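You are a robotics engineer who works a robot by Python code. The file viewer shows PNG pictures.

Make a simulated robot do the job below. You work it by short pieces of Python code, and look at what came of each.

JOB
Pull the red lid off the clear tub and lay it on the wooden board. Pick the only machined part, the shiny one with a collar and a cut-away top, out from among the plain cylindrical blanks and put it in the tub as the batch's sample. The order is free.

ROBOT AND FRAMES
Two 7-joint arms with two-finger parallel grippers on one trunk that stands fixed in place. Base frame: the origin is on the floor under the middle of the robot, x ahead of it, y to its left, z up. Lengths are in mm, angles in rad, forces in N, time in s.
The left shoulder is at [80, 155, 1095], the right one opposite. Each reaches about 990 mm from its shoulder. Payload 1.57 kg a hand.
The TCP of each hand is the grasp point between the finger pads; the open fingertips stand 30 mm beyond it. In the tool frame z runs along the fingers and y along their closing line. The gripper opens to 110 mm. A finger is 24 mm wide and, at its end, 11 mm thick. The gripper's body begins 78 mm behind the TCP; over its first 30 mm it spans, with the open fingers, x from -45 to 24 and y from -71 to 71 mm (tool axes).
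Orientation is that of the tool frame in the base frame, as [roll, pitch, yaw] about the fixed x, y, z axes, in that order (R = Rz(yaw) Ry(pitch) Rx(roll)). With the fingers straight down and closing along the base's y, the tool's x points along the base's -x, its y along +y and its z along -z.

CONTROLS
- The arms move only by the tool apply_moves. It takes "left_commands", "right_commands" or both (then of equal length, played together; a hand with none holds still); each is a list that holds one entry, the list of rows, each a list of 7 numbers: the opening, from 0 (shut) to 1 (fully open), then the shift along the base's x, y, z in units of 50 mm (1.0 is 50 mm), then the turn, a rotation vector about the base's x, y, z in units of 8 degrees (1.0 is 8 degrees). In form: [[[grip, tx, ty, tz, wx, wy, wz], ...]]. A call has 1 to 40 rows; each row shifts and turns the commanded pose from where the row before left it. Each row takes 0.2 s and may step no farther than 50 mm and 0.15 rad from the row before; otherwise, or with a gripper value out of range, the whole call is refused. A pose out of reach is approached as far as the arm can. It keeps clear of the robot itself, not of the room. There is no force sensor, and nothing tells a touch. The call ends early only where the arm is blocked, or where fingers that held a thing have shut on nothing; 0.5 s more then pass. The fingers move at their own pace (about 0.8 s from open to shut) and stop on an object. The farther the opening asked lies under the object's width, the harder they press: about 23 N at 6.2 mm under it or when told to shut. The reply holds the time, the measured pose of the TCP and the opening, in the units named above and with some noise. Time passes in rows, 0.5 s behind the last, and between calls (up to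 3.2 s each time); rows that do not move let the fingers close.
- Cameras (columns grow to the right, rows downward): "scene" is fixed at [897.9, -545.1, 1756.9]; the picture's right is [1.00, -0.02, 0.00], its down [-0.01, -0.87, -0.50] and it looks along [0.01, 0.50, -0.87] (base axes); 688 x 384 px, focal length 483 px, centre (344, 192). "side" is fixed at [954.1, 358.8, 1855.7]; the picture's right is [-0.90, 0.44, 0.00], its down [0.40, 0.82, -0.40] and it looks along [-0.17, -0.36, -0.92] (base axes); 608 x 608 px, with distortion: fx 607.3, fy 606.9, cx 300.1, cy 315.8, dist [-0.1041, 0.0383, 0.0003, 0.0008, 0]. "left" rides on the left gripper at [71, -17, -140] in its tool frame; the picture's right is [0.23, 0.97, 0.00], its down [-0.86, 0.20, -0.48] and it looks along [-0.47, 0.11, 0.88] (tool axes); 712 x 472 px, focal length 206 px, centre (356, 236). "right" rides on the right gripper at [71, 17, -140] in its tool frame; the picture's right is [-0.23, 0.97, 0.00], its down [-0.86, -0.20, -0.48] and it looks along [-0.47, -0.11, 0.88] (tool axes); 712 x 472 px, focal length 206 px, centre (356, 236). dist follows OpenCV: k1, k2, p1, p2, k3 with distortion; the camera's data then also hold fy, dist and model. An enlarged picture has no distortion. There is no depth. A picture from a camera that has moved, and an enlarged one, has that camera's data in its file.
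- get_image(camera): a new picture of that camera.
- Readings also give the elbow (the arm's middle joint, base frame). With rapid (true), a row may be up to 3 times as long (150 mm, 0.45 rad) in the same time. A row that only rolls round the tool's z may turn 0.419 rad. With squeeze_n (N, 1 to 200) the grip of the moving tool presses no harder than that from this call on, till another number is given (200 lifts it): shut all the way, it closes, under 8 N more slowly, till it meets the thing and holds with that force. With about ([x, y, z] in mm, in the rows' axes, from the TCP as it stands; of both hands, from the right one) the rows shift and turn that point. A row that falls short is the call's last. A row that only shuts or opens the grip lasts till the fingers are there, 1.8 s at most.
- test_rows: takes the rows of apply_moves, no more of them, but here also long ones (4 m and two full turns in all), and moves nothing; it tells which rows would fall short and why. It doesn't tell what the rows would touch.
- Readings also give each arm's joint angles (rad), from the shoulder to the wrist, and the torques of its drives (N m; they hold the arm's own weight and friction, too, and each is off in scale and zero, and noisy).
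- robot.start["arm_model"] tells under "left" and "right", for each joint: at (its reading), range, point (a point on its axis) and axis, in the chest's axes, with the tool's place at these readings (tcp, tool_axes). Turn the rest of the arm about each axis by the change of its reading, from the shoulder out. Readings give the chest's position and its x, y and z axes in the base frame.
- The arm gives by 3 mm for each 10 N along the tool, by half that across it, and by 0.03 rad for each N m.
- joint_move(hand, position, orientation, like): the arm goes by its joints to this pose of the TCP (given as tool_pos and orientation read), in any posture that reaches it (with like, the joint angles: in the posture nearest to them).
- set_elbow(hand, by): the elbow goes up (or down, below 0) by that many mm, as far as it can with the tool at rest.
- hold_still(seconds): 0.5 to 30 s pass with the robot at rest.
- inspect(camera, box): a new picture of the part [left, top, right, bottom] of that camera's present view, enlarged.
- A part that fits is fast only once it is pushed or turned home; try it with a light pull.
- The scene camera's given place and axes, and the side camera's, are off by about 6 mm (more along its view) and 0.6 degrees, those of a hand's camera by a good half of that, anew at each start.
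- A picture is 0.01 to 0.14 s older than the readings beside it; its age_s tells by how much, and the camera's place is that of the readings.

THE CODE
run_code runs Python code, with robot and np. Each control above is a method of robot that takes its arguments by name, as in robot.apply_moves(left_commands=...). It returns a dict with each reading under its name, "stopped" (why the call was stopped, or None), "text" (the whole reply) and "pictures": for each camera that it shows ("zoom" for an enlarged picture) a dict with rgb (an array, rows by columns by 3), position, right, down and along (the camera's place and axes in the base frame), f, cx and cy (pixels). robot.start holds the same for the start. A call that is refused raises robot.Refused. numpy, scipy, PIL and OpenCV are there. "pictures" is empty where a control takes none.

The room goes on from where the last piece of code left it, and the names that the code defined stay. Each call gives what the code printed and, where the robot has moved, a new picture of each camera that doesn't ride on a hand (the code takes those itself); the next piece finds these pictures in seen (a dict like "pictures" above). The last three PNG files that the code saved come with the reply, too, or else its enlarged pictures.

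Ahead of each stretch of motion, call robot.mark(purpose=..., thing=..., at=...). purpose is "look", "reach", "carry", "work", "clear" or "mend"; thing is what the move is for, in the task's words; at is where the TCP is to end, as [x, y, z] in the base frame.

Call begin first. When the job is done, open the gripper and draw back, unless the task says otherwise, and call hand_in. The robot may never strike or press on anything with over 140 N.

Request:
begin()

```text
The code runs in /workdir/runs/start0.
time_s: 0.0
left_tool_pos: [659.0, 184.3, 1097.6]
left_orientation: [3.138, 0.0, 3.141]
left_opening: 109.9
left_joint angles: [-0.096, 0.534, -0.122, 1.346, -0.105, 1.262, 0.021]
left_joint torques: [-2.7, -21.18, -0.48, -6.52, -0.04, -0.2, -0.45]
left_elbow: [310.9, 187.6, 1412.7]
right_tool_pos: [653.5, -269.6, 1125.7]
right_orientation: [3.141, 0.0, 3.141]
right_opening: 110.0
right_joint angles: [0.105, 0.51, -0.024, 1.265, -0.15, 1.346, -0.094]
right_joint torques: [-2.87, -21.36, 0.43, -9.84, -0.16, 0.01, 0.0]
right_elbow: [301.9, -231.7, 1410.3]
chest position: [83.5, -0.5, 1094.8]
chest axes: [[1.0, -0.0002, -0.0037], [0.0002, 1.0, 0.0002], [0.0037, -0.0002, 1.0]]
at 0 s; pictures: scene, side
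```

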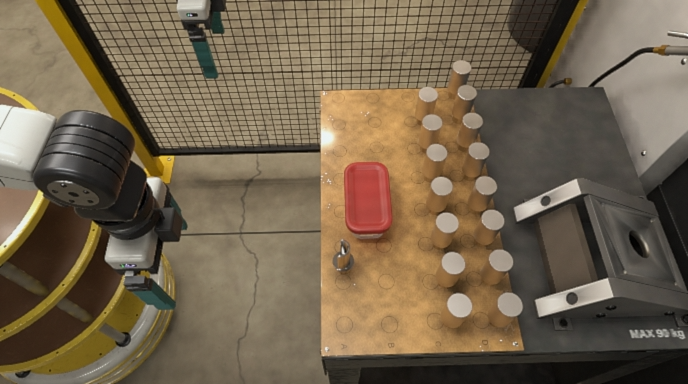

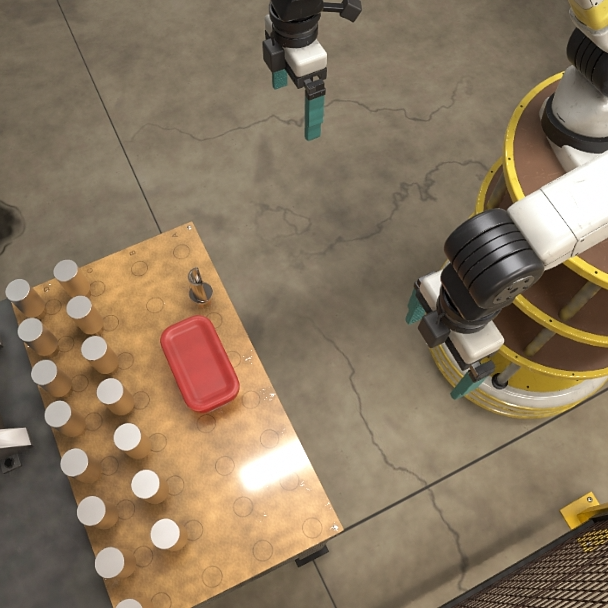

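```python
import json
print(robot.start.keys())
print(robot.start['arm_model'])
for k,p in robot.start['pictures'].items():
    print(k,{a:b for a,b in p.items() if a!='rgb'})
z1=robot.inspect(camera='scene',box=[310,150,430,290])
z2=robot.inspect(camera='side',box=[130,250,300,430])
print(z1['text']); print({a:b for a,b in z1['pictures']['zoom'].items() if a!='rgb'})
```

```text
dict_keys(['stopped', 'text', 'time_s', 'left_tool_pos', 'left_orientation', 'left_opening', 'left_joint angles', 'left_joint torques', 'left_elbow', 'right_tool_pos', 'right_orientation', 'right_opening', 'right_joint angles', 'right_joint torques', 'right_elbow', 'chest position', 'chest axes', 'pictures', 'arm_model'])
{'left': {'at': [-0.09582, 0.53459, -0.12147, 1.34495, -0.1042, 1.26222, 0.02182], 'range': [[-2.25147, 2.25147], [-1.46608, 2.05949], [-2.56563, 2.56563], [0.03491, 2.56563], [-2.86234, 2.86234], [-2.00713, 2.00713], [-3.00197, 3.00197]], 'point': [[-3.5, 131.3, -147.7], [-4.0, 155.2, 0.4], [55.3, 165.7, 101.5], [226.9, 188.6, 318.0], [344.6, 189.9, 321.5], [570.4, 184.8, 251.3], [570.9, 184.9, 181.3]], 'axis': [[-0.0036, 0.1595, 0.9872], [0.0963, 0.9827, -0.1584], [-0.5039, -0.0891, -0.8591], [-0.0083, 0.9951, -0.0983], [-0.9546, 0.0214, 0.297], [0.0227, 0.9997, 0.001], [-0.007, -0.0009, 1.0]], 'slides': [False, False, False, False, False, False, False], 'tcp': [572.1, 185.0, 8.3], 'tool_axes': [[-1.0, 0.001, -0.007], [0.001, 1.0, 0.0009], [0.007, 0.0009, -1.0]]}, 'right': {'at': [0.10559, 0.50911, -0.02443, 1.26606, -0.15027, 1.34582, -0.0946], 'range': [[-2.25147, 2.25147], [-1.46608, 2.05949], [-2.56563, 2.56563], [0.03491, 2.56563], [-2.86234, 2.86234], [-2.00713, 2.00713], [-3.00197, 3.00197]], 'point': [[-3.5, -130.9, -147.6], [-4.0, -154.8, 0.4], [52.6, -177.1, 101.1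], [218.2, -230.5, 316.9], [334.1, -247.4, 330.0], [563.9, -269.2, 278.7], [564.4, -269.3, 208.7]], 'axis': [[0.0036, 0.1591, -0.9872], [0.1047, 0.9818, 0.1586], [0.4815, -0.1896, 0.8557], [0.126, 0.9812, 0.1465], [0.9718, -0.0925, -0.2167], [0.0948, 0.9955, 0.0003], [0.0065, -0.0003, -1.0]], 'slides': [False, False, False, False, False, False, False], 'tcp': [565.5, -269.3, 35.7], 'tool_axes': [[-1.0, 0.0003, -0.0065], [0.0003, 1.0, -0.0003], [0.0065, -0.0003, -1.0]]}}
scene {'position': array([ 897.9, -545.1, 1756.9]), 'right': array([ 0.9999, -0.0158,  0.    ]), 'down': array([-0.0136, -0.8654, -0.5009]), 'along': array([ 0.0079,  0.5008, -0.8655]), 'f': 483.4, 'cx': 344.0, 'cy': 192.0, 'age_s': 0.111}
right {'position': array([ 584.3, -253.4, 1265.7]), 'right': array([0.2283, 0.9736, 0.001 ]), 'down': array([ 0.8552, -0.201 ,  0.4777]), 'along': array([ 0.4653, -0.1082, -0.8785]), 'f': 205.8, 'cx': 356.0, 'cy': 236.0, 'age_s': 0.092}
left {'position': array([ 590.2,  169.1, 1239. ]), 'right': array([-0.225 ,  0.9743,  0.0026]), 'down': array([0.8554, 0.1963, 0.4794]), 'along': array([ 0.4666,  0.11  , -0.8776]), 'f': 205.8, 'cx': 356.0, 'cy': 236.0, 'age_s': 0.121}
side {'position': array([ 954.1,  358.8, 1855.7]), 'right': array([-0.8998,  0.4364,  0.    ]), 'down': array([ 0.3998,  0.8243, -0.4008]), 'along': array([-0.1749, -0.3606, -0.9162]), 'f': 607.3, 'cx': 300.1, 'cy': 315.8, 'fy': 606.9, 'dist': array([-0.1041,  0.0383,  0.0003,  0.0008,  0.    ]), 'model': 'radial', 'age_s': 0.109}
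2.74 times; it has an f, cx and cy of its own
{'position': array([ 897.9, -545.1, 1756.9]), 'right': array([ 0.9999, -0.0158,  0.    ]), 'down': array([-0.0136, -0.8654, -0.5009]), 'along': array([ 0.0079,  0.5008, -0.8655]), 'f': 1325.9, 'cx': 272.7, 'cy': 115.2, 'age_s': 0.111}
at 0 s; pictures: 002_zoom.png, 003_zoom.png
```

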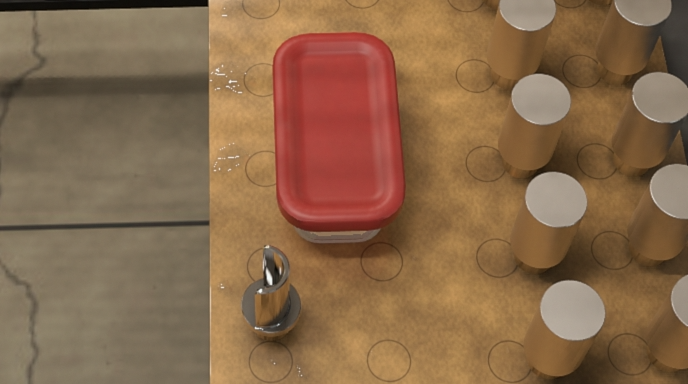

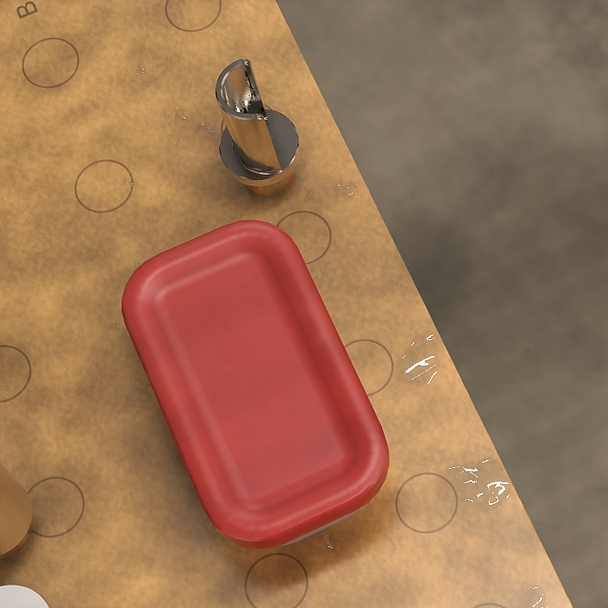

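```python
from PIL import Image
import cv2
def save(p,name,scale=1):
    im=Image.fromarray(np.asarray(p['rgb'] if isinstance(p,dict) else p).astype(np.uint8))
    if scale!=1: im=im.resize((int(im.width*scale),int(im.height*scale)),Image.LANCZOS)
    im.save(name)
S=robot.start['pictures']
save(S['left'],'l.png',2); save(S['right'],'r.png',2); save(S['scene'],'s.png',2)
```

```text
at 0 s; pictures: l.png, r.png, s.png
```

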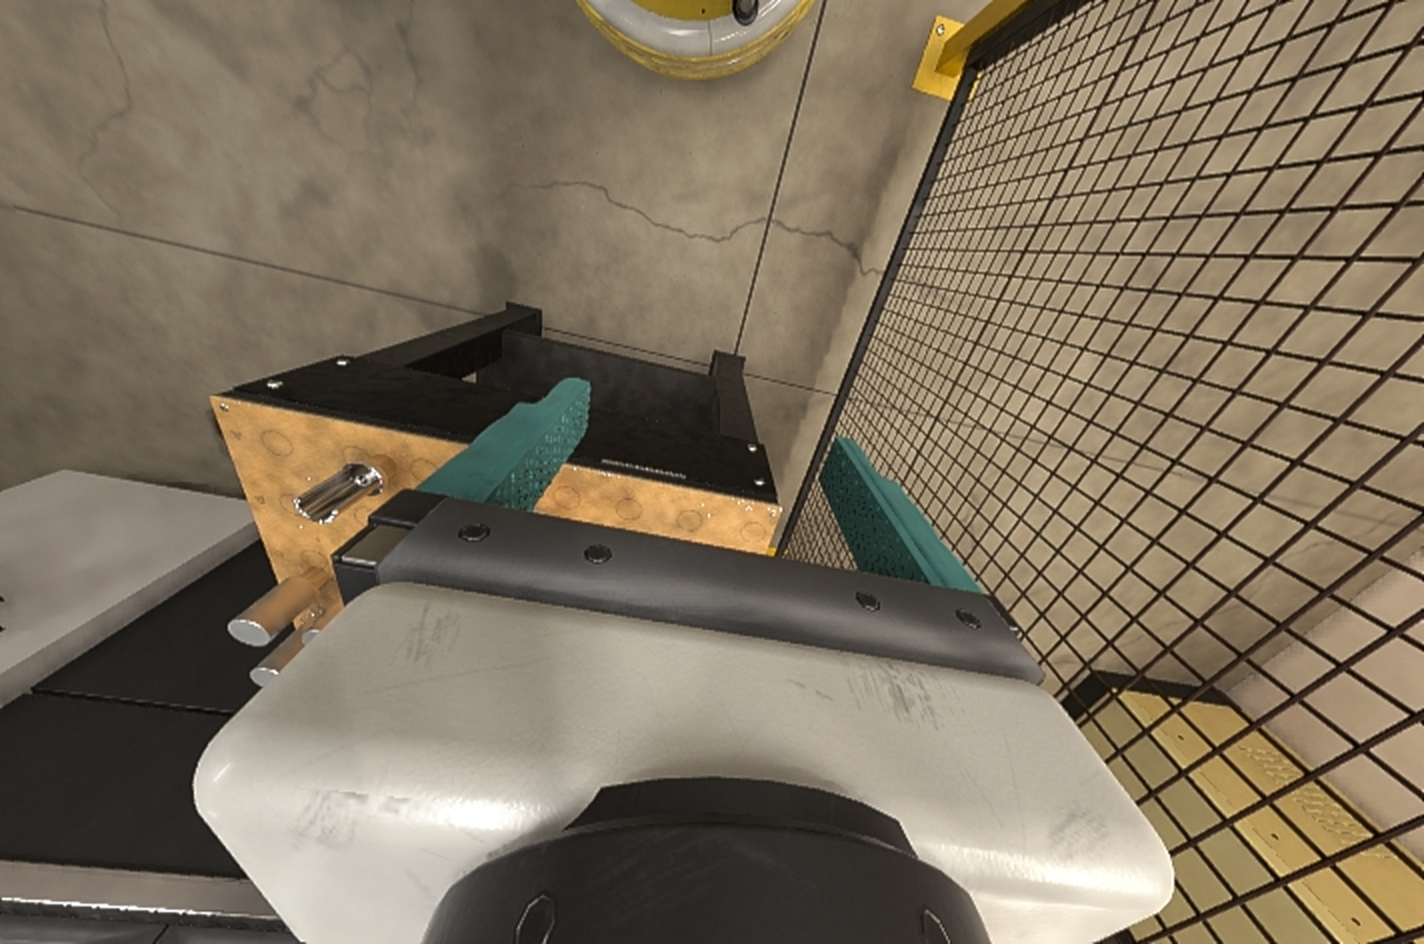

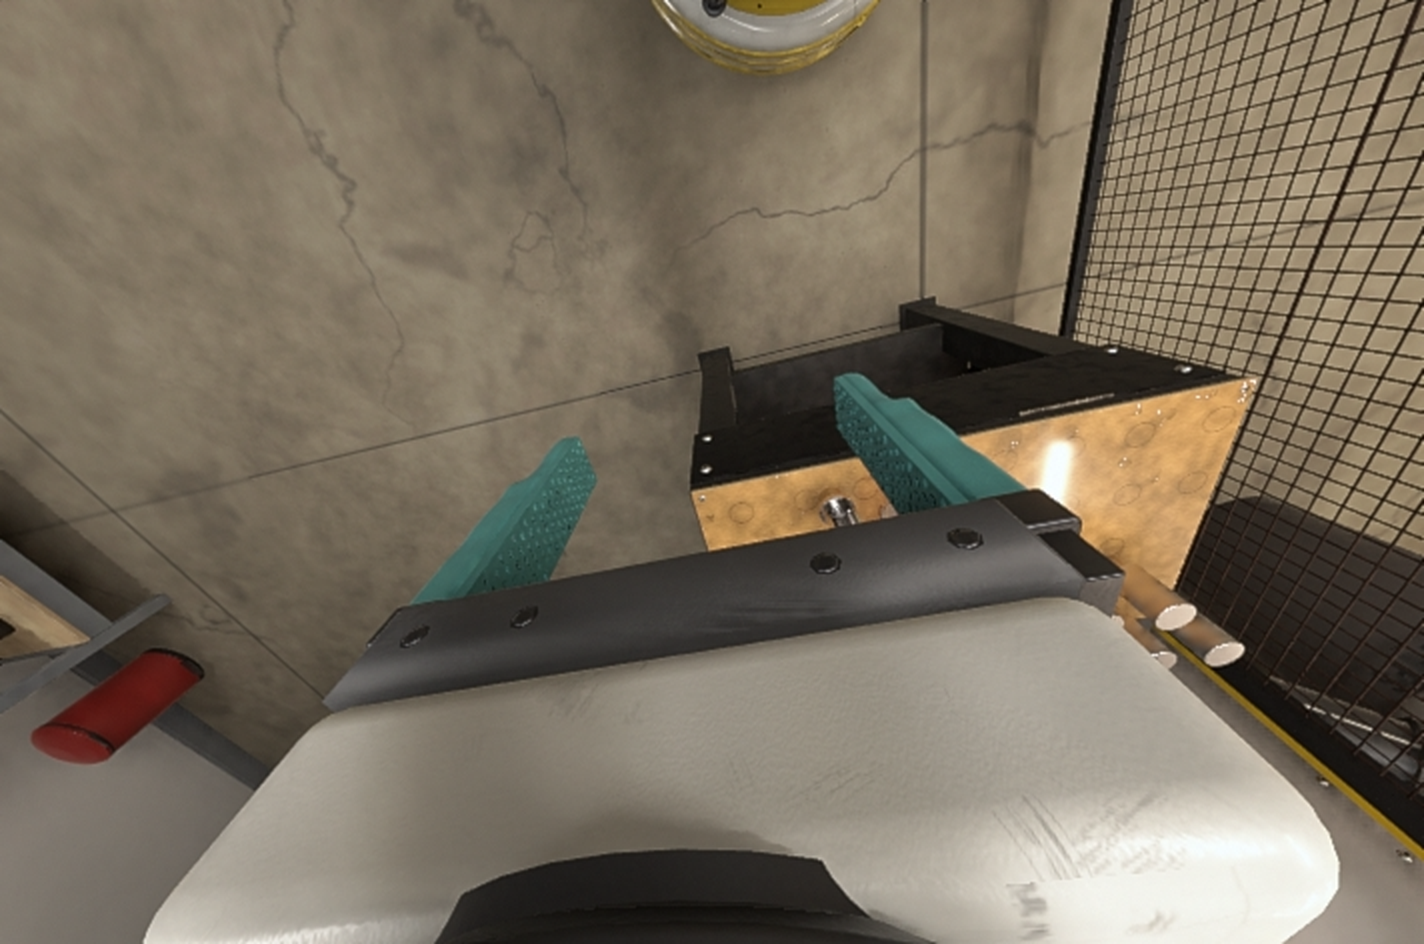

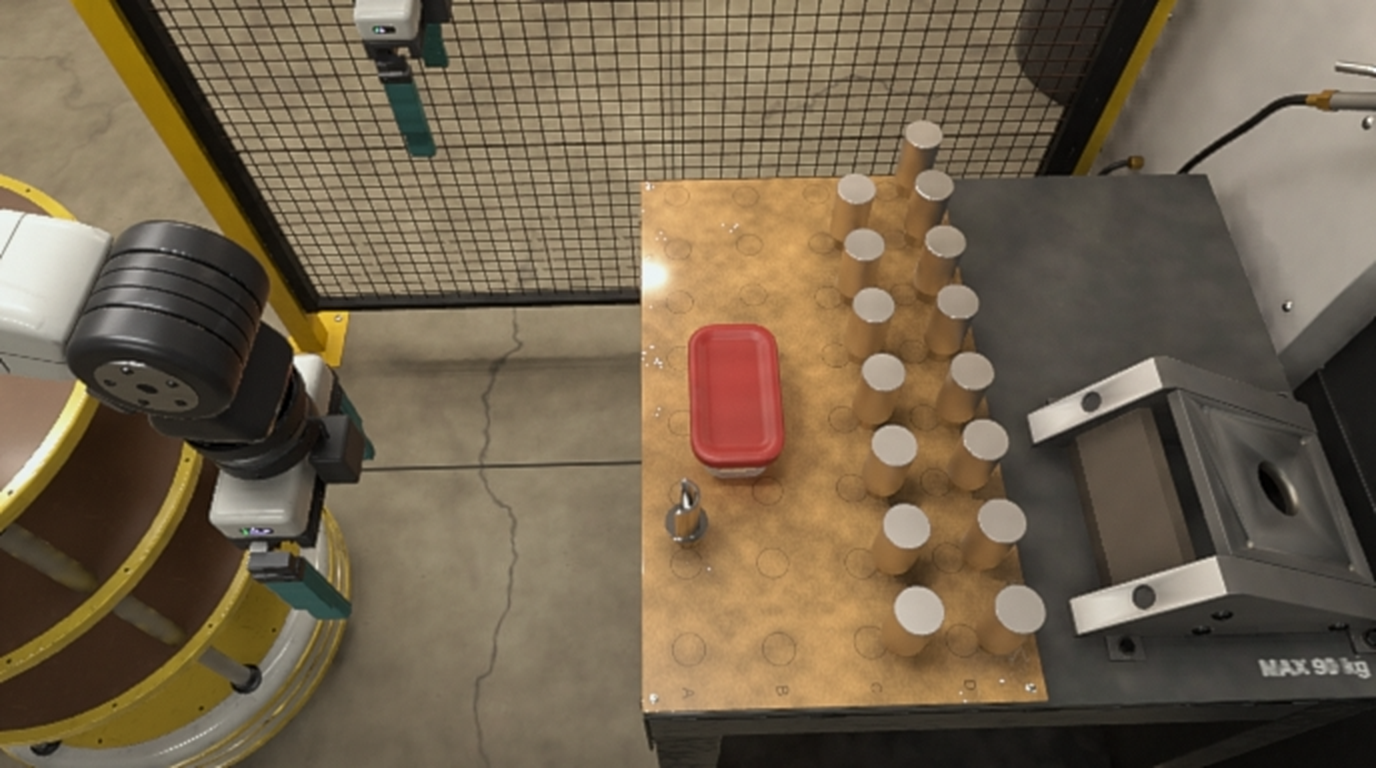

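```python
def ray(p,u,v):
    fx=p['f']; fy=p.get('fy',fx)
    if 'dist' in p and p['dist'] is not None:
        K=np.array([[fx,0,p['cx']],[0,fy,p['cy']],[0,0,1.]])
        xy=cv2.undistortPoints(np.array([[[u,v]]],float),K,np.array(p['dist'],float))[0,0]
    else: xy=np.array([(u-p['cx'])/fx,(v-p['cy'])/fy])
    d=np.array(p['along'])+xy[0]*np.array(p['right'])+xy[1]*np.array(p['down'])
    return np.array(p['position'],float),d/np.linalg.norm(d)
def proj(p,X):
    X=np.atleast_2d(np.array(X,float))-p['position']
    x=X@p['right'];y=X@p['down'];z=X@p['along']
    x=x/z;y=y/z
    if 'dist' in p and p['dist'] is not None:
        k1,k2,p1,p2,k3=p['dist']; r2=x*x+y*y
        s=1+k1*r2+k2*r2**2+k3*r2**3
        x,y=x*s+2*p1*x*y+p2*(r2+2*x*x),y*s+p1*(r2+2*y*y)+2*p2*x*y
    return np.stack([p['cx']+p['f']*x,p['cy']+p.get('fy',p['f'])*y],1)
def tri(obs):
    A=np.zeros((3,3));b=np.zeros(3);R=[]
    for p,u,v in obs:
        o,d=ray(p,u,v);M=np.eye(3)-np.outer(d,d);A+=M;b+=M@o;R.append((o,M))
    X=np.linalg.solve(A,b)
    return X,[round(float(np.linalg.norm(M@(X-o))),1) for o,M in R]
def onz(p,u,v,z):
    o,d=ray(p,u,v);return o+d*(z-o[2])/d[2]
def zoom(cam,box): return robot.inspect(camera=cam,box=box)['pictures']['zoom']
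np.set_printoptions(precision=1,suppress=True)
Za=zoom('scene',[310,225,390,285]); Zb=zoom('side',[160,245,240,325]); Zc=zoom('left',[115,210,225,290])
for z in (Za,Zb,Zc): print(z['f'],z['cx'],z['cy'],z['rgb'].shape)
```

```text
3093.9 305.6 -211.2 (384, 688, 3)
4560.2 1060.0 537.2 (608, 608, 3)
1214.0 1453.4 153.4 (472, 712, 3)
at 0 s; pictures: 004_zoom.png, 005_zoom.png, 006_zoom.png
```

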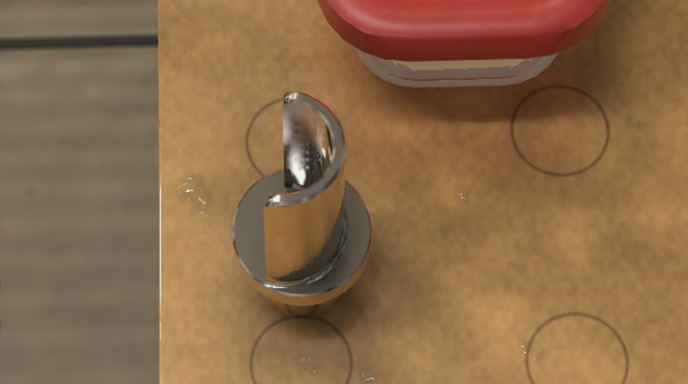

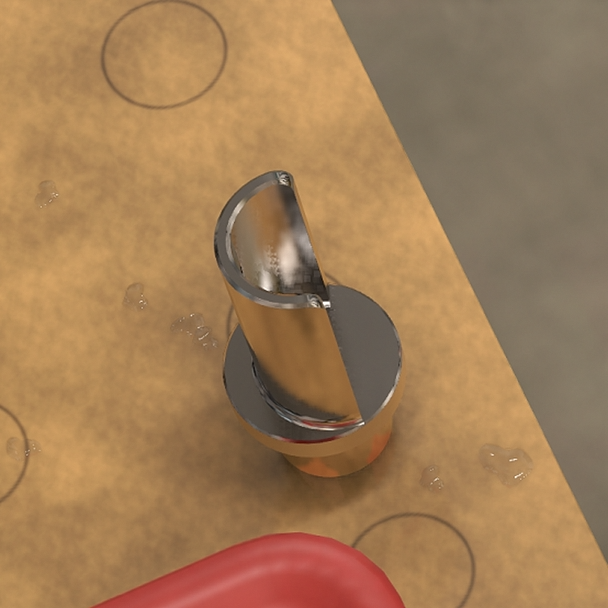

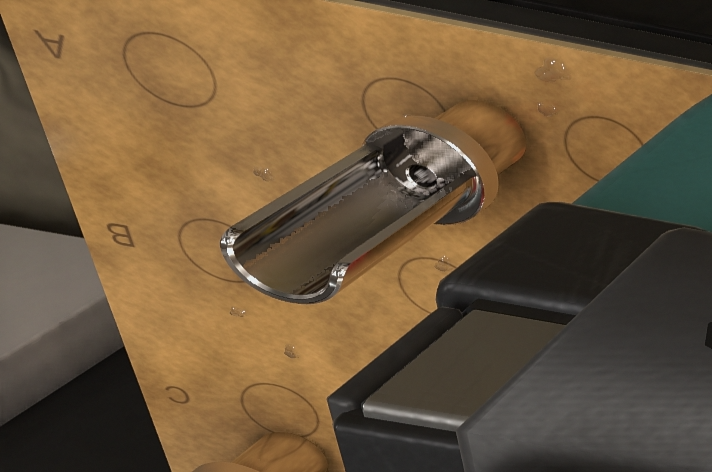

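```python
print(tri([(Za,268,204),(Zb,286,175),(Zc,228,235)]))
print(tri([(Za,287,95),(Zb,325,303),(Zc,342,270)]))
print(tri([(Za,302,232),(Zb,312,362)]))
print('circle A1',tri([(Za,301,362),(Zb,164,54),(Zc,169,69)]))
print('circle A3',tri([(Za,295,137),(Zb,411,569),(Zc,606,150)]))
def sheet(ps,name,cols=2):
    ims=[np.asarray(p['rgb']) for p in ps]
    h=max(i.shape[0] for i in ims);w=max(i.shape[1] for i in ims)
    rows=(len(ims)+cols-1)//cols
    out=np.zeros((h*rows,w*cols,3),np.uint8)
    for k,i in enumerate(ims): out[(k//cols)*h:(k//cols)*h+i.shape[0],(k%cols)*w:(k%cols)*w+i.shape[1]]=i
    Image.fromarray(out).save(name)
Zd=zoom('scene',[310,155,430,245]);Ze=zoom('side',[145,305,255,415]);Zf=zoom('right',[340,200,460,280])
```

```text
(array([ 895.3, -185.9,  891. ]), [3.5, 0.7, 3.8])
(array([ 900.7, -150.2,  891.9]), [3.1, 0.9, 3.9])
(array([ 904. , -171.1,  826.5]), [1.4, 1.4])
circle A1 (array([ 894.4, -239.2,  849.6]), [17.2, 19.5, 24.0])
circle A3 (array([ 903., -122.,  793.]), [2.3, 1.2, 2.8])
at 0 s; pictures: 007_zoom.png, 008_zoom.png, 009_zoom.png
```

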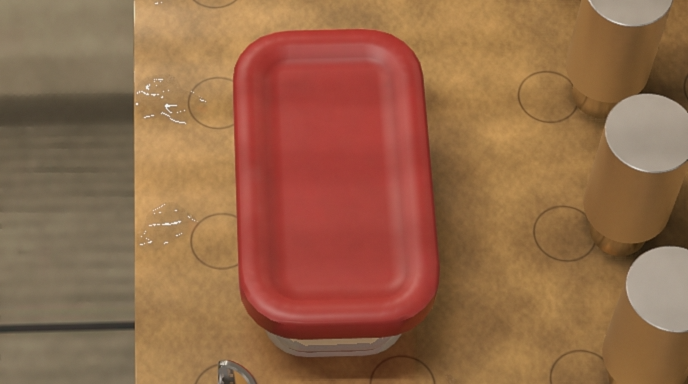

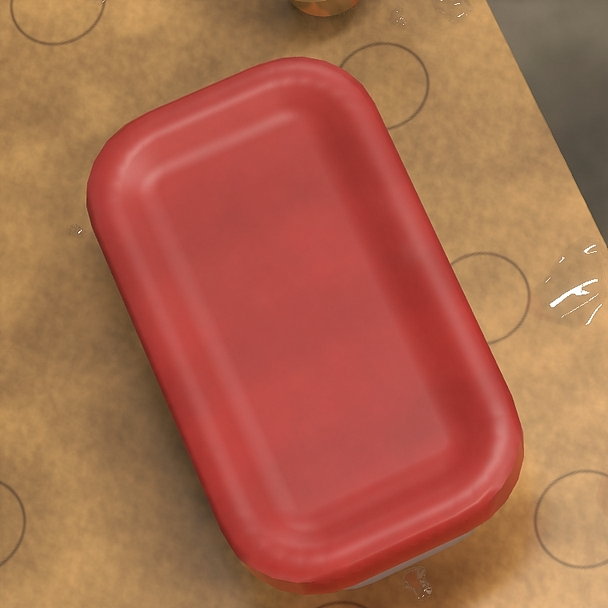

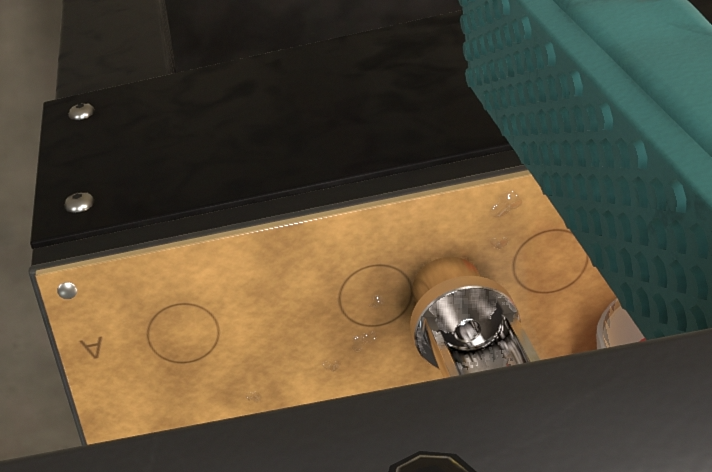

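```python
def rect(p,x0,x1,y0,y1,z,s=2):
    xs=np.arange(x0,x1,1/s);ys=np.arange(y1,y0,-1/s)
    X,Y=np.meshgrid(xs,ys)
    uv=proj(p,np.stack([X.ravel(),Y.ravel(),np.full(X.size,z)],1)).reshape(X.shape+(2,)).astype(np.float32)
    return cv2.remap(np.asarray(p['rgb']),uv[...,0],uv[...,1],cv2.INTER_CUBIC)
Zs={'scene':zoom('scene',[300,80,540,360]),'side':zoom('side',[0,210,398,608]),'left':zoom('left',[95,160,400,360]),'right':zoom('right',[340,150,640,350])}
out=np.hstack([rect(Zs[k],850,1150,-340,340,793,1.5) for k in Zs])
Image.fromarray(out).save('rect.png')
```

```text
at 0 s; pictures: rect.png
```

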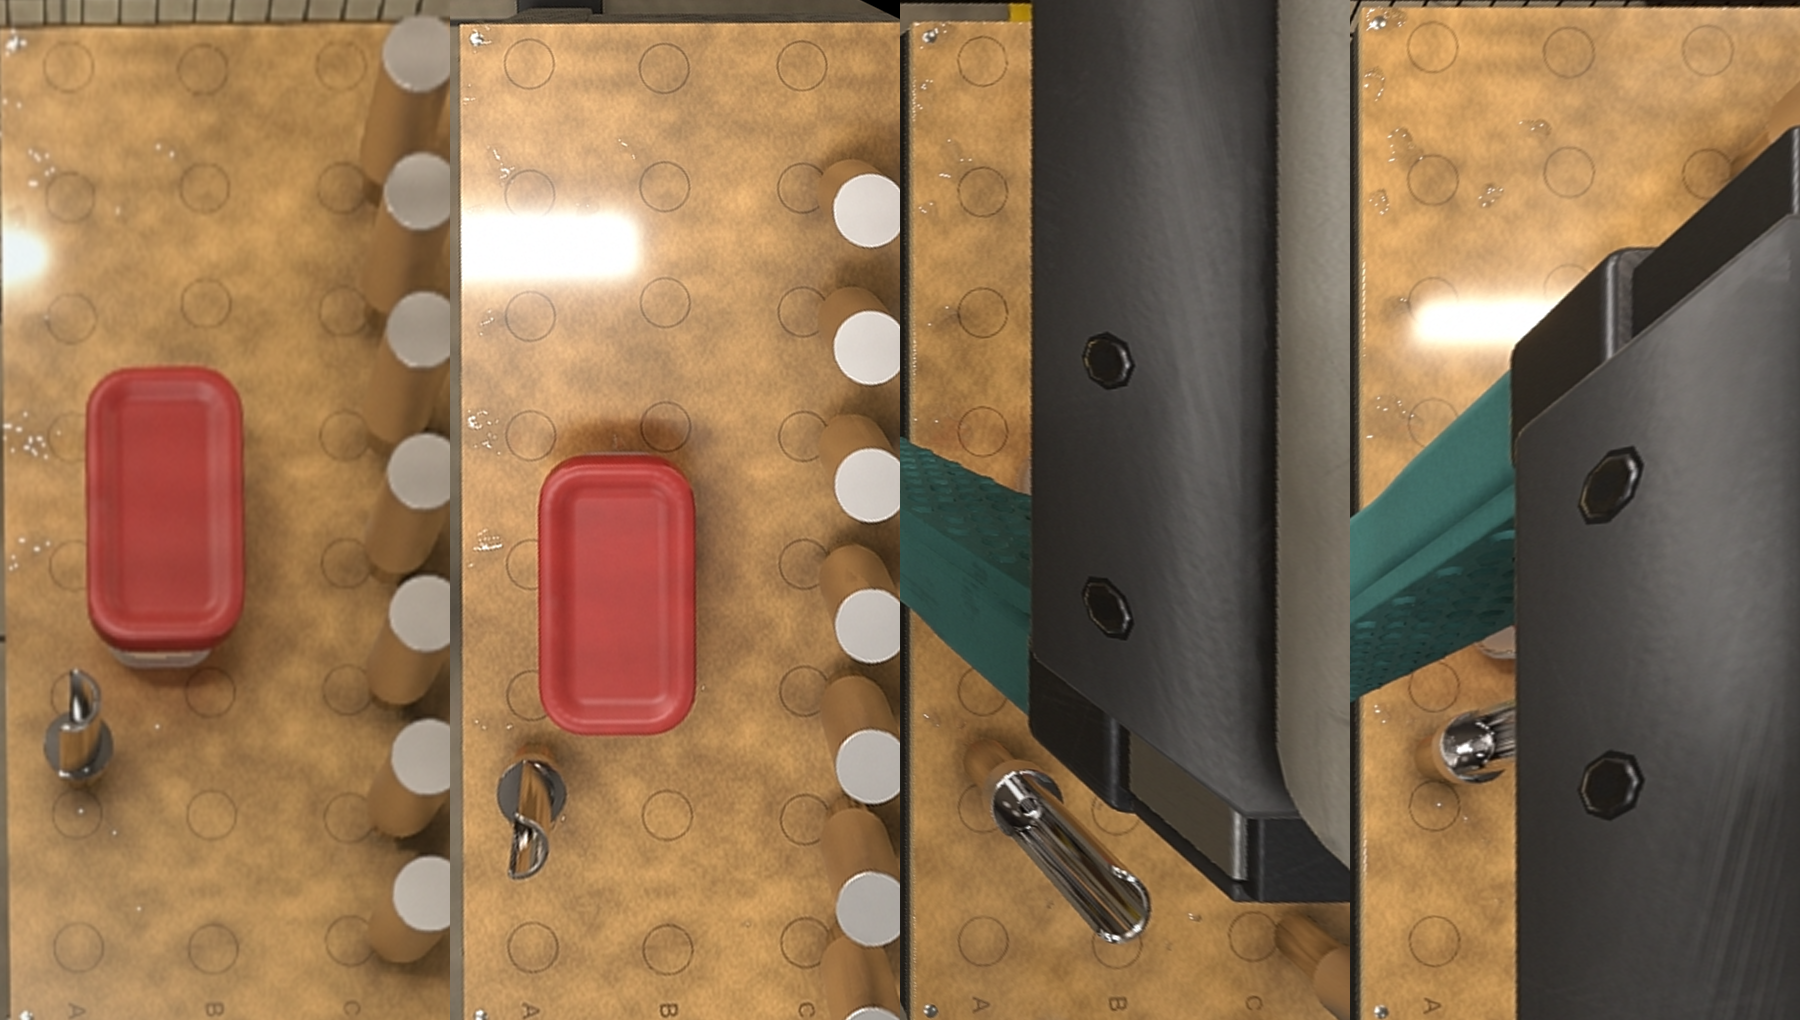

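```python
from scipy import ndimage, optimize
from scipy.spatial.transform import Rotation as Rot
def zoom_at(cam,X,half,base=None):
    base=base or S[cam]
    u,v=proj(base,X)[0]
    H,W=base['rgb'].shape[:2]
    b=[max(0,u-half),max(0,v-half),min(W,u+half),min(H,v+half)]
    return zoom(cam,[int(round(t)) for t in b])
def ringfit(p,c,z=793,r=16.5,rng=8):
    s=4;h=32
    im=rect(p,c[0]-h,c[0]+h,c[1]-h,c[1]+h,z,s).astype(float).sum(2)
    g=ndimage.gaussian_filter(im,1.5)/ (ndimage.median_filter(im,17)+1)-1
    g=np.clip(g,-0.15,0.03)
    th=np.linspace(0,2*np.pi,180,endpoint=False)
    def cost(q):
        xs=(h+q[0]+q[2]*np.cos(th))*s; ys=(h-q[1]-q[2]*np.sin(th))*s
        return ndimage.map_coordinates(g,[ys,xs],order=1).mean()
    best=min(((cost((a,b,r)),a,b) for a in np.arange(-rng,rng,.5) for b in np.arange(-rng,rng,.5)))
    q=optimize.minimize(cost,[best[1],best[2],r],method='Nelder-Mead',options=dict(initial_simplex=np.array([best[1],best[2],r])+np.vstack([np.zeros(3),np.eye(3)*.3])))
    return np.array([c[0]+q.x[0],c[1]+q.x[1],z]),q.x[2],q.fun
def R2W(k,u,v): return (850+(u-450*k)/1.5,340-v/1.5)
guess={'scene':(0,dict(A1=(79,947),A2=(77,814),A3=(75,695),A4=(74,565),A5=(73,436),A6=(72,318),A7=(70,197),A8=(69,67),B1=(213,948),B2=(212,814),B3=(210,692),B6=(206,304),B7=(204,187),B8=(203,69),C8=(341,67),C1=(350,940),C3=(348,690))),
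'side':(1,dict(A1=(533,947),A3=(531,695),A4=(531,565),A5=(531,435),A6=(530,316),A8=(529,64),B1=(668,950),B2=(667,815),B6=(665,303),B7=(664,186),B8=(664,68),C8=(802,65),C1=(803,943),C3=(804,690))),
'left':(2,dict(A1=(983,941),A2=(983,808),A3=(983,689),A5=(983,432),A6=(983,313),A7=(982,192),A8=(982,61),B1=(1118,943),C1=(1253,937))),
'right':(3,dict(A1=(1435,940),A2=(1434,806),A3=(1434,685),A5=(1433,422),A7=(1432,180),A8=(1432,47),B7=(1568,172),B8=(1568,51),C8=(1708,49)))}
OBS=[]
for cam,(k,g) in guess.items():
    for n,(u,v) in g.items():
        c=R2W(k,u,v)
        p=zoom_at(cam,[c[0],c[1],793],36)
        X,r,f=ringfit(p,c,rng=4)
        print(cam,n,X,round(r,2),round(f,3))
        OBS.append((cam,n,X,f))
```

```text
scene A1 [ 902.7 -292.   793. ] 16.29 -0.135
scene A2 [ 901.7 -203.   793. ] 16.3 -0.147
scene A3 [ 900.7 -124.8  793. ] 16.34 -0.085
scene A4 [899.7 -37.7 793. ] 16.26 -0.101
scene A5 [898.9  47.9 793. ] 16.26 -0.095
scene A6 [898.1 127.3 793. ] 16.28 -0.132
scene A7 [897.2 207.8 793. ] 16.3 -0.135
scene A8 [896.2 294.8 793. ] 16.28 -0.147
scene B1 [ 992.4 -292.9  793. ] 16.3 -0.149
scene B2 [ 991.4 -203.7  793. ] 16.29 -0.149
scene B3 [ 990.5 -122.   793. ] 16.31 -0.15
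scene B6 [987.6 137.  793. ] 16.31 -0.15
scene B7 [986.8 214.  793. ] 16.3 -0.15
scene B8 [985.9 292.7 793. ] 16.32 -0.15
scene C8 [1077.6  295.3  793. ] 16.29 -0.15
scene C1 [1083.9 -287.6  793. ] 16.32 -0.124
scene C3 [1082.  -120.4  793. ] 16.31 -0.123
side A1 [ 904.9 -290.5  793. ] 16.36 -0.148
side A3 [ 904.1 -122.9  793. ] 16.3 -0.098
side A4 [903.7 -35.5 793. ] 16.28 -0.086
side A5 [903.4  50.4 793. ] 16.35 -0.124
side A6 [903.1 130.  793. ] 16.32 -0.097
side A8 [902.4 298.1 793. ] 16.35 -0.13
side B1 [ 994.8 -292.2  793. ] 16.36 -0.15
side B2 [ 994.3 -202.5  793. ] 16.35 -0.149
side B6 [992.9 139.1 793. ] 16.35 -0.122
side B7 [992.6 216.4 793. ] 16.35 -0.13
side B8 [992.3 295.1 793. ] 16.34 -0.142
side C8 [1084.2  296.8  793. ] 16.35 -0.147
side C1 [1086.4 -287.5  793. ] 16.32 -0.12
side C3 [1085.9 -119.9  793. ] 16.34 -0.118
left A1 [ 905.6 -287.1  793. ] 16.26 -0.15
left A2 [ 905.2 -198.4  793. ] 16.08 -0.09
left A3 [ 905.2 -120.   793. ] 16.18 -0.096
left A5 [905.4  52.7 793. ] 16.26 -0.15
left A6 [905.3 132.1 793. ] 16.23 -0.15
left A7 [905.3 212.7 793. ] 16.27 -0.149
left A8 [905.2 299.8 793. ] 16.28 -0.15
left B1 [ 994.8 -288.9  793. ] 16.13 -0.104
left C1 [1085.6 -283.9  793. ] 16.21 -0.135
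right A1 [ 906.7 -287.   793. ] 16.49 -0.15
right A2 [ 906.5 -196.6  793. ] 16.53 -0.15
right A3 [ 906.4 -117.3  793. ] 16.51 -0.124
right A5 [905.9  58.2 793. ] 16.48 -0.081
right A7 [905.6 220.6 793. ] 16.53 -0.144
right A8 [905.4 309.2 793. ] 16.56 -0.15
right B7 [996.4 225.9 793. ] 16.54 -0.14
right B8 [996.2 305.8 793. ] 16.55 -0.144
right C8 [1089.   307.1  793. ] 16.52 -0.121
at 0 s; pictures: 060_zoom.png, 061_zoom.png, 062_zoom.png
```

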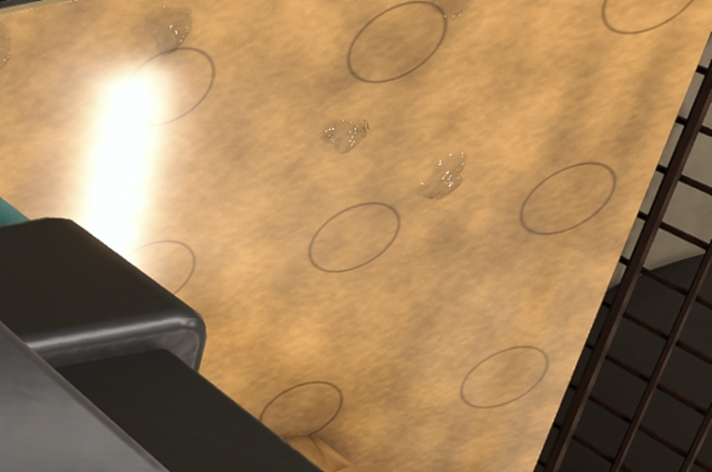

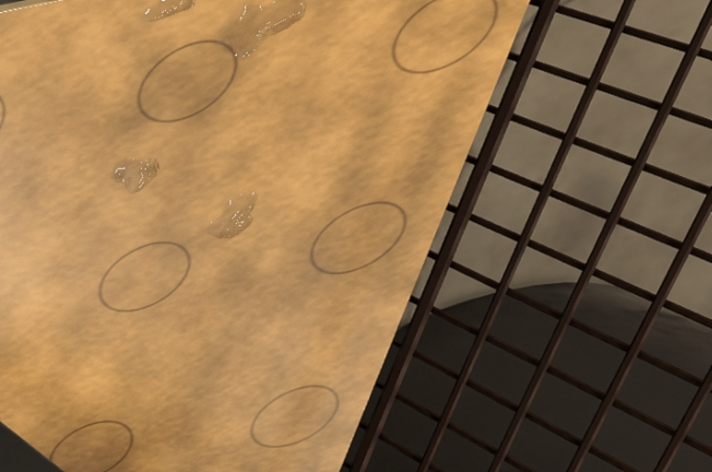

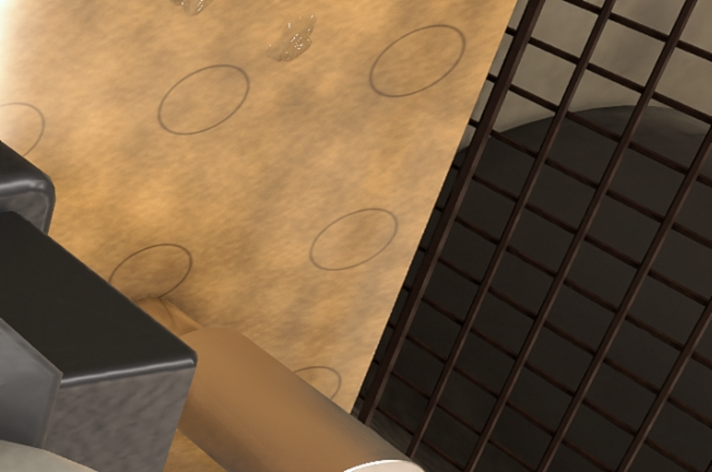

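```python
def Rm(o): return Rot.from_euler('xyz',o).as_matrix()
st=robot.start
def draw(p,pts,col=(255,0,255),r=3,im=None):
    im=np.ascontiguousarray(np.asarray(p['rgb']).copy()) if im is None else im
    for u,v in proj(p,pts):
        if abs(u)<1e4 and abs(v)<1e4: cv2.circle(im,(int(round(u)),int(round(v))),r,col,1)
    return im
def tipcorners(pos,ori,op):
    R=Rm(ori)
    return np.array([np.array(pos)+R@np.array([sx*12,sy*(op/2+t),30]) for sy in(-1,1) for sx in(-1,1) for t in (0,11)])
F=[]
for cam in('scene','side'):
    for h in ('left','right'):
        c=np.array(st[h+'_tool_pos'])
        p=zoom_at(cam,c,60 if cam=='side' else 55)
        F.append(p)
        q=dict(p);q['rgb']=draw(p,tipcorners(c,st[h+'_orientation'],110))
        F.append(q)
sheet(F[1::2],'fing.png')
Fl=zoom('left',[190,170,510,330]);Fr=zoom('right',[190,170,510,330])
sheet([dict(rgb=draw(Fl,tipcorners(st['left_tool_pos'],st['left_orientation'],110))),dict(rgb=draw(Fr,tipcorners(st['right_tool_pos'],st['right_orientation'],110)))],'fing2.png')
```

```text
at 0 s; pictures: fing.png, fing2.png
```

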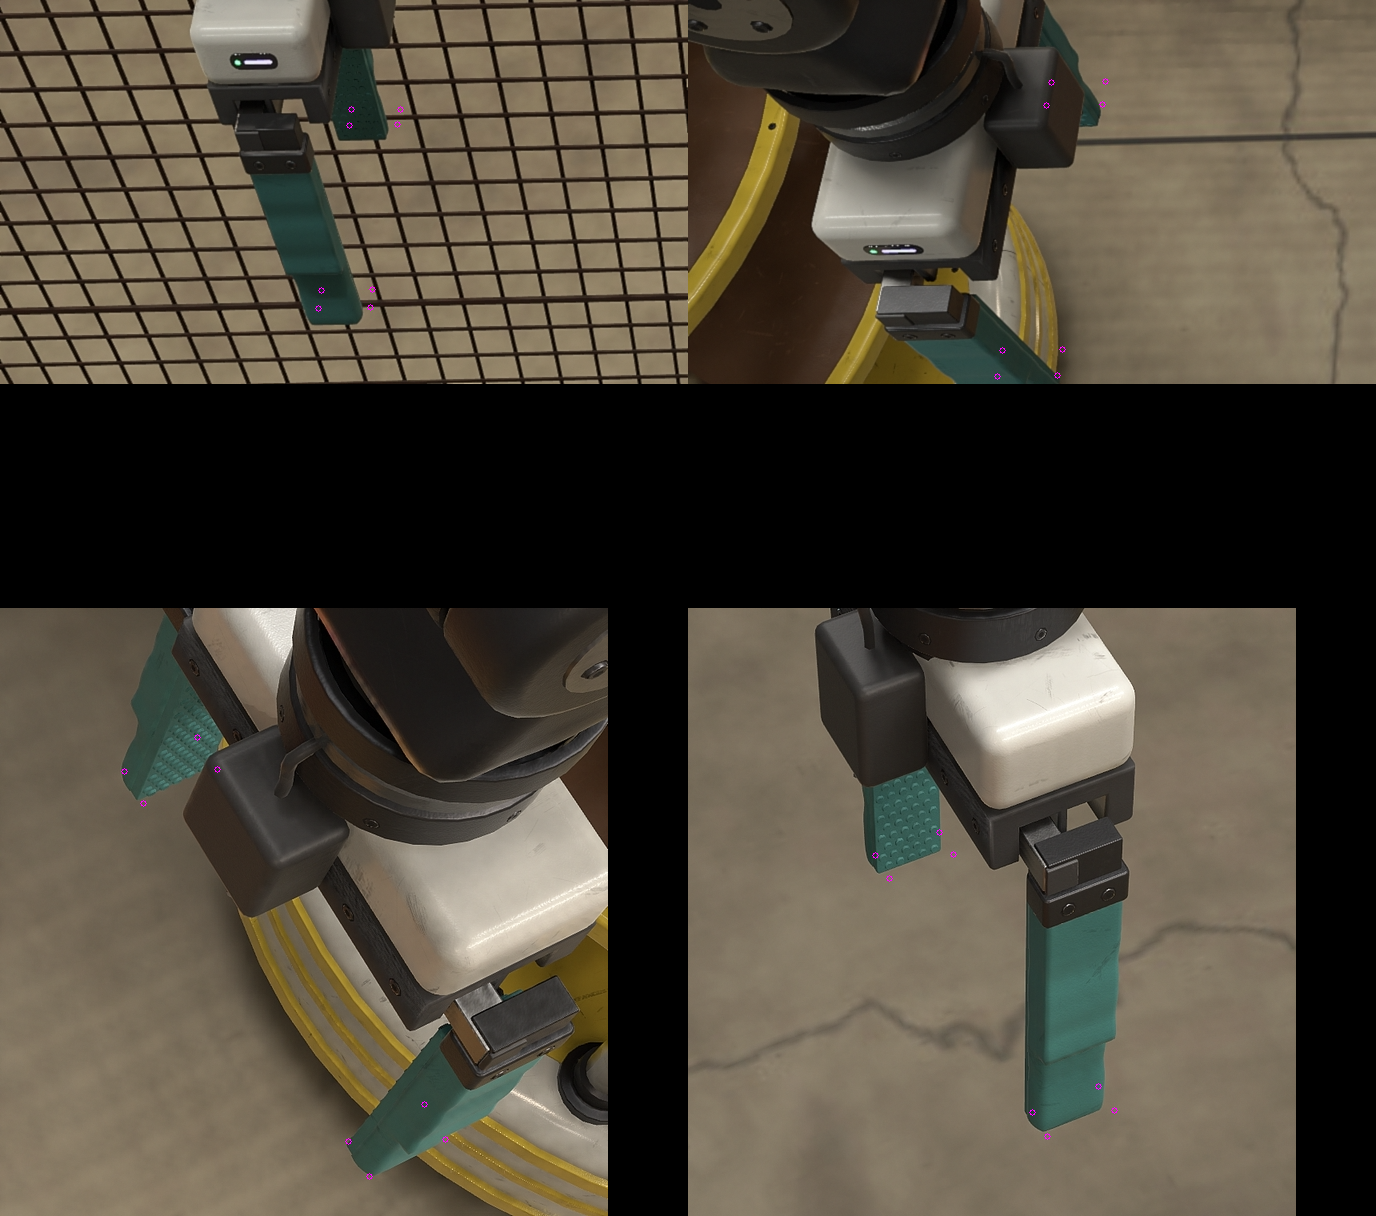

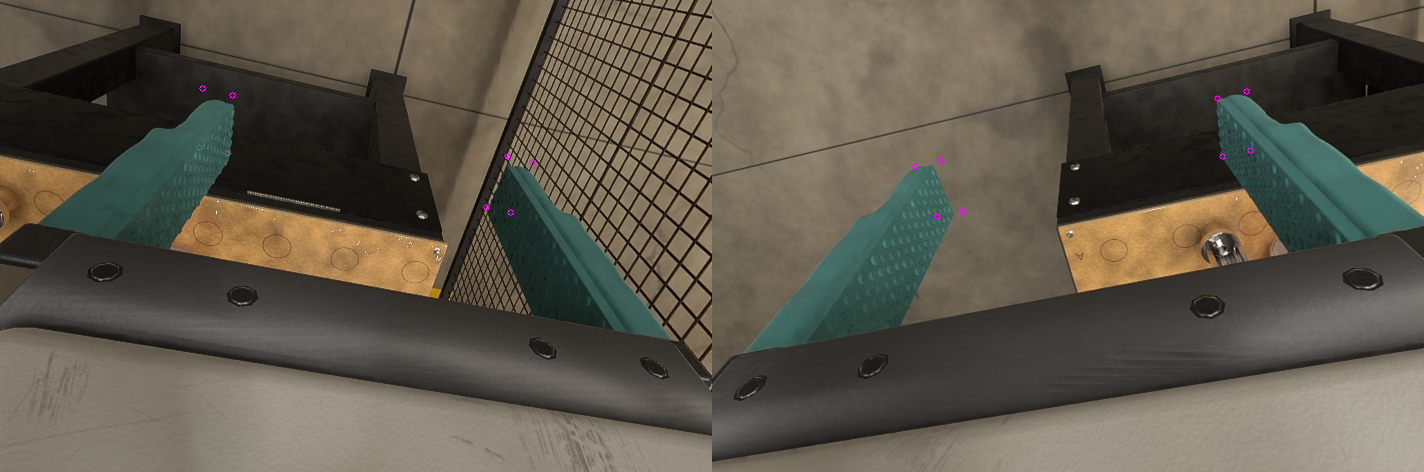

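```python
def tp(h,v,s=st): return np.array(s[h+'_tool_pos'])+Rm(s[h+'_orientation'])@np.array(v,float)
TIES=[('scene',F[0],tp('left',[0,-65,30]),(336,323)),('scene',F[0],tp('left',[0,55,30]),(362,139)),
('scene',F[2],tp('right',[-12,55,30]),(410,125)),
('side',F[4],tp('left',[-12,65,30]),(366,568)),('side',F[4],tp('left',[-12,-55,30]),(139,192)),
('side',F[6],tp('right',[0,65,30]),(384,513)),('side',F[6],tp('right',[0,-55,30]),(222,254))]
cams=['scene','side','left','right']
def corr(p,c):
    # c: dpos in camera axes (3), rotvec in camera axes (3)
    A=np.stack([p['right'],p['down'],p['along']],1)
    q=dict(p);q['position']=np.array(p['position'])+A@c[:3]
    B=A@Rot.from_rotvec(c[3:]).as_matrix()
    q['right'],q['down'],q['along']=B[:,0],B[:,1],B[:,2]
    return q
names=sorted({o[1] for o in OBS})
def nod(p): 
    q={k:v for k,v in p.items() if k not in('dist','fy')};return q
def res(x):
    C={c:x[6*i:6*i+6] for i,c in enumerate(cams)}
    zb=x[24];P={n:np.array([x[25+2*i],x[26+2*i],zb]) for i,n in enumerate(names)}
    r=[]
    for cam,n,X,f in OBS:
        p=nod(S[cam]);d=np.linalg.norm(X-p['position'])
        r+=list((proj(corr(p,C[cam]),P[n])[0]-proj(p,X)[0])*d/p['f']/(0.2 if cam in('scene','side') else 0.5))
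    for cam,p,X,uv in TIES:
        d=np.linalg.norm(X-p['position'])
        r+=list((proj(corr(p,C[cam]),X)[0]-uv)*d/p['f']/1.2)
    for c in cams:
        k=1 if c in('scene','side') else .55
        r+=list(C[c][:3]/(np.array([4,4,7])*k))+list(C[c][3:]/(0.007*k))
    return np.array(r)
x0=np.zeros(25+2*len(names));x0[24]=793
for i,n in enumerate(names): x0[25+2*i:27+2*i]=np.mean([o[2][:2] for o in OBS if o[1]==n],0)
sol=optimize.least_squares(res,x0,x_scale=np.array(([1]*3+[.001]*3)*4+[1]*(len(x0)-24)))
x=sol.x;CC={c:x[6*i:6*i+6] for i,c in enumerate(cams)}
cov=np.linalg.inv(sol.jac.T@sol.jac)
print(sol.cost,x[24],np.sqrt(np.diag(cov))[24:27])
for c in cams: print(c,CC[c][:3],np.round(np.degrees(CC[c][3:]),2).tolist())
PC={n:np.array([x[25+2*i],x[26+2*i],x[24]]) for i,n in enumerate(names)};print(PC)
print(res(x)[2*len(OBS):2*len(OBS)+14])
```

```text
7.17170346333668 798.9231244278833 [1.3 0.9 1. ]
scene [-0.6 -5.6  3.5] [0.05, 0.13, 0.53]
side [0.9 0.1 3.4] [0.03, 0.07, 0.12]
left [ 0.  -1.5 -3.5] [-0.08, -0.1, -0.07]
right [ 0.7 -1.1  4. ] [-0.08, -0.02, 0.03]
{'A1': array([ 901.8, -286.1,  798.9]), 'A2': array([ 901.6, -197.7,  798.9]), 'A3': array([ 901.4, -119.9,  798.9]), 'A4': array([901.2, -33.2, 798.9]), 'A5': array([901.2,  51.9, 798.9]), 'A6': array([901.1, 130.9, 798.9]), 'A7': array([900.9, 211. , 798.9]), 'A8': array([900.8, 297.6, 798.9]), 'B1': array([ 991. , -288. ,  798.9]), 'B2': array([ 990.7, -199.1,  798.9]), 'B3': array([ 990.6, -117.9,  798.9]), 'B6': array([990.2, 139.7, 798.9]), 'B7': array([990. , 216.3, 798.9]), 'B8': array([989.9, 294.5, 798.9]), 'C1': array([1081.9, -283.5,  798.9]), 'C3': array([1081.6, -117.3,  798.9]), 'C8': array([1081. ,  295.9,  798.9])}
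[-0.6 -0.2 -0.1  0.5 -0.2 -0.4 -0.4 -0.3 -0.1  0.8 -0.3 -0.5  0.6  0.6]
at 0 s; pictures: none, as the robot has not moved
```

```python
a=corr(Za,CC['scene']);b=corr(Zb,CC['side']);c=corr(Zc,CC['left']);d=corr(Zd,CC['scene']);e=corr(Ze,CC['side']);f=corr(Zf,CC['right'])
print(tri([(a,268,204),(b,286,175),(c,228,235)]))
print(tri([(a,287,95),(b,325,303),(c,342,270)]))
print(tri([(a,302,232),(b,312,362)]))
def redmask(p):
    im=np.asarray(p['rgb']).astype(float)
    m=((im[...,0]>1.7*im[...,1])&(im[...,1]<1.35*im[...,2]+5)&(im[...,0]>50)).astype(np.uint8)
    m=cv2.morphologyEx(m,cv2.MORPH_OPEN,np.ones((3,3)))
    cs,_=cv2.findContours(m,cv2.RETR_EXTERNAL,cv2.CHAIN_APPROX_NONE)
    return max(cs,key=cv2.contourArea)[:,0].astype(float)
def rrect(cx,cy,yaw,w,l,r,z,n=10):
    P=[]
    for k,(sx,sy) in enumerate([(1,1),(-1,1),(-1,-1),(1,-1)]):
        t=np.linspace(0,np.pi/2,n)+k*np.pi/2
        P.append(np.stack([sx*(w/2-r)+r*np.cos(t),sy*(l/2-r)+r*np.sin(t)],1))
    P=np.vstack(P)@np.array([[np.cos(yaw),np.sin(yaw)],[-np.sin(yaw),np.cos(yaw)]])+[cx,cy]
    return np.hstack([P,np.full((len(P),1),z)])
DIRS=np.stack([np.cos(np.linspace(0,2*np.pi,72,endpoint=False)),np.sin(np.linspace(0,2*np.pi,72,endpoint=False))])
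def supp(P): return (P@DIRS).max(0)
md,me=supp(redmask(d))+.5,supp(redmask(e))+.5
def lidpts(q): return np.vstack([rrect(*q[:6],q[6]),rrect(*q[:6],q[7])])
s=optimize.least_squares(lambda q:np.r_[supp(proj(d,lidpts(q)))-md,supp(proj(e,lidpts(q)))-me],[958,-30,0,95,170,25,840,855])
print(s.x.round(3).tolist(),np.abs(s.fun).max());LID=s.x
def poly(p,P,im=None,col=(0,255,255),closed=True):
    im=np.ascontiguousarray(np.asarray(p['rgb']).copy()) if im is None else im
    cv2.polylines(im,[(proj(p,P)*16).astype(np.int32)],closed,col,1,cv2.LINE_AA,4);return im
o=[]
for p in(d,e,a,f):
    im=poly(p,rrect(*LID[:6],LID[6]));im=poly(p,rrect(*LID[:6],LID[7]),im);o.append(dict(rgb=im))
sheet(o,'lid.png')
print('tub base near edge',onz(a,455,86,799),onz(a,455,80,799))
for z in (799,805,810,815): print(z,onz(a,357,53,z),onz(a,559,53,z))
```

```text
(array([ 893. , -182.5,  897.4]), [0.5, 0.3, 0.8])
(array([ 898.6, -147.1,  898.1]), [0.9, 1.4, 0.9])
(array([ 902.8, -166.7,  834.3]), [0.1, 0.1])
[957.438, -30.68, 0.001, 97.991, 166.883, 31.761, 849.57, 867.75] 4.750702705083086
tub base near edge [ 956.3 -101.   799. ] [956.4 -98.8 799. ]
799 [923.5 -87.8 799. ] [992.4 -89.6 799. ]
805 [923.4 -90.7 805. ] [991.8 -92.4 805. ]
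810 [923.2 -93.  810. ] [991.3 -94.8 810. ]
815 [923.1 -95.4 815. ] [990.8 -97.1 815. ]
at 0 s; pictures: lid.png
```

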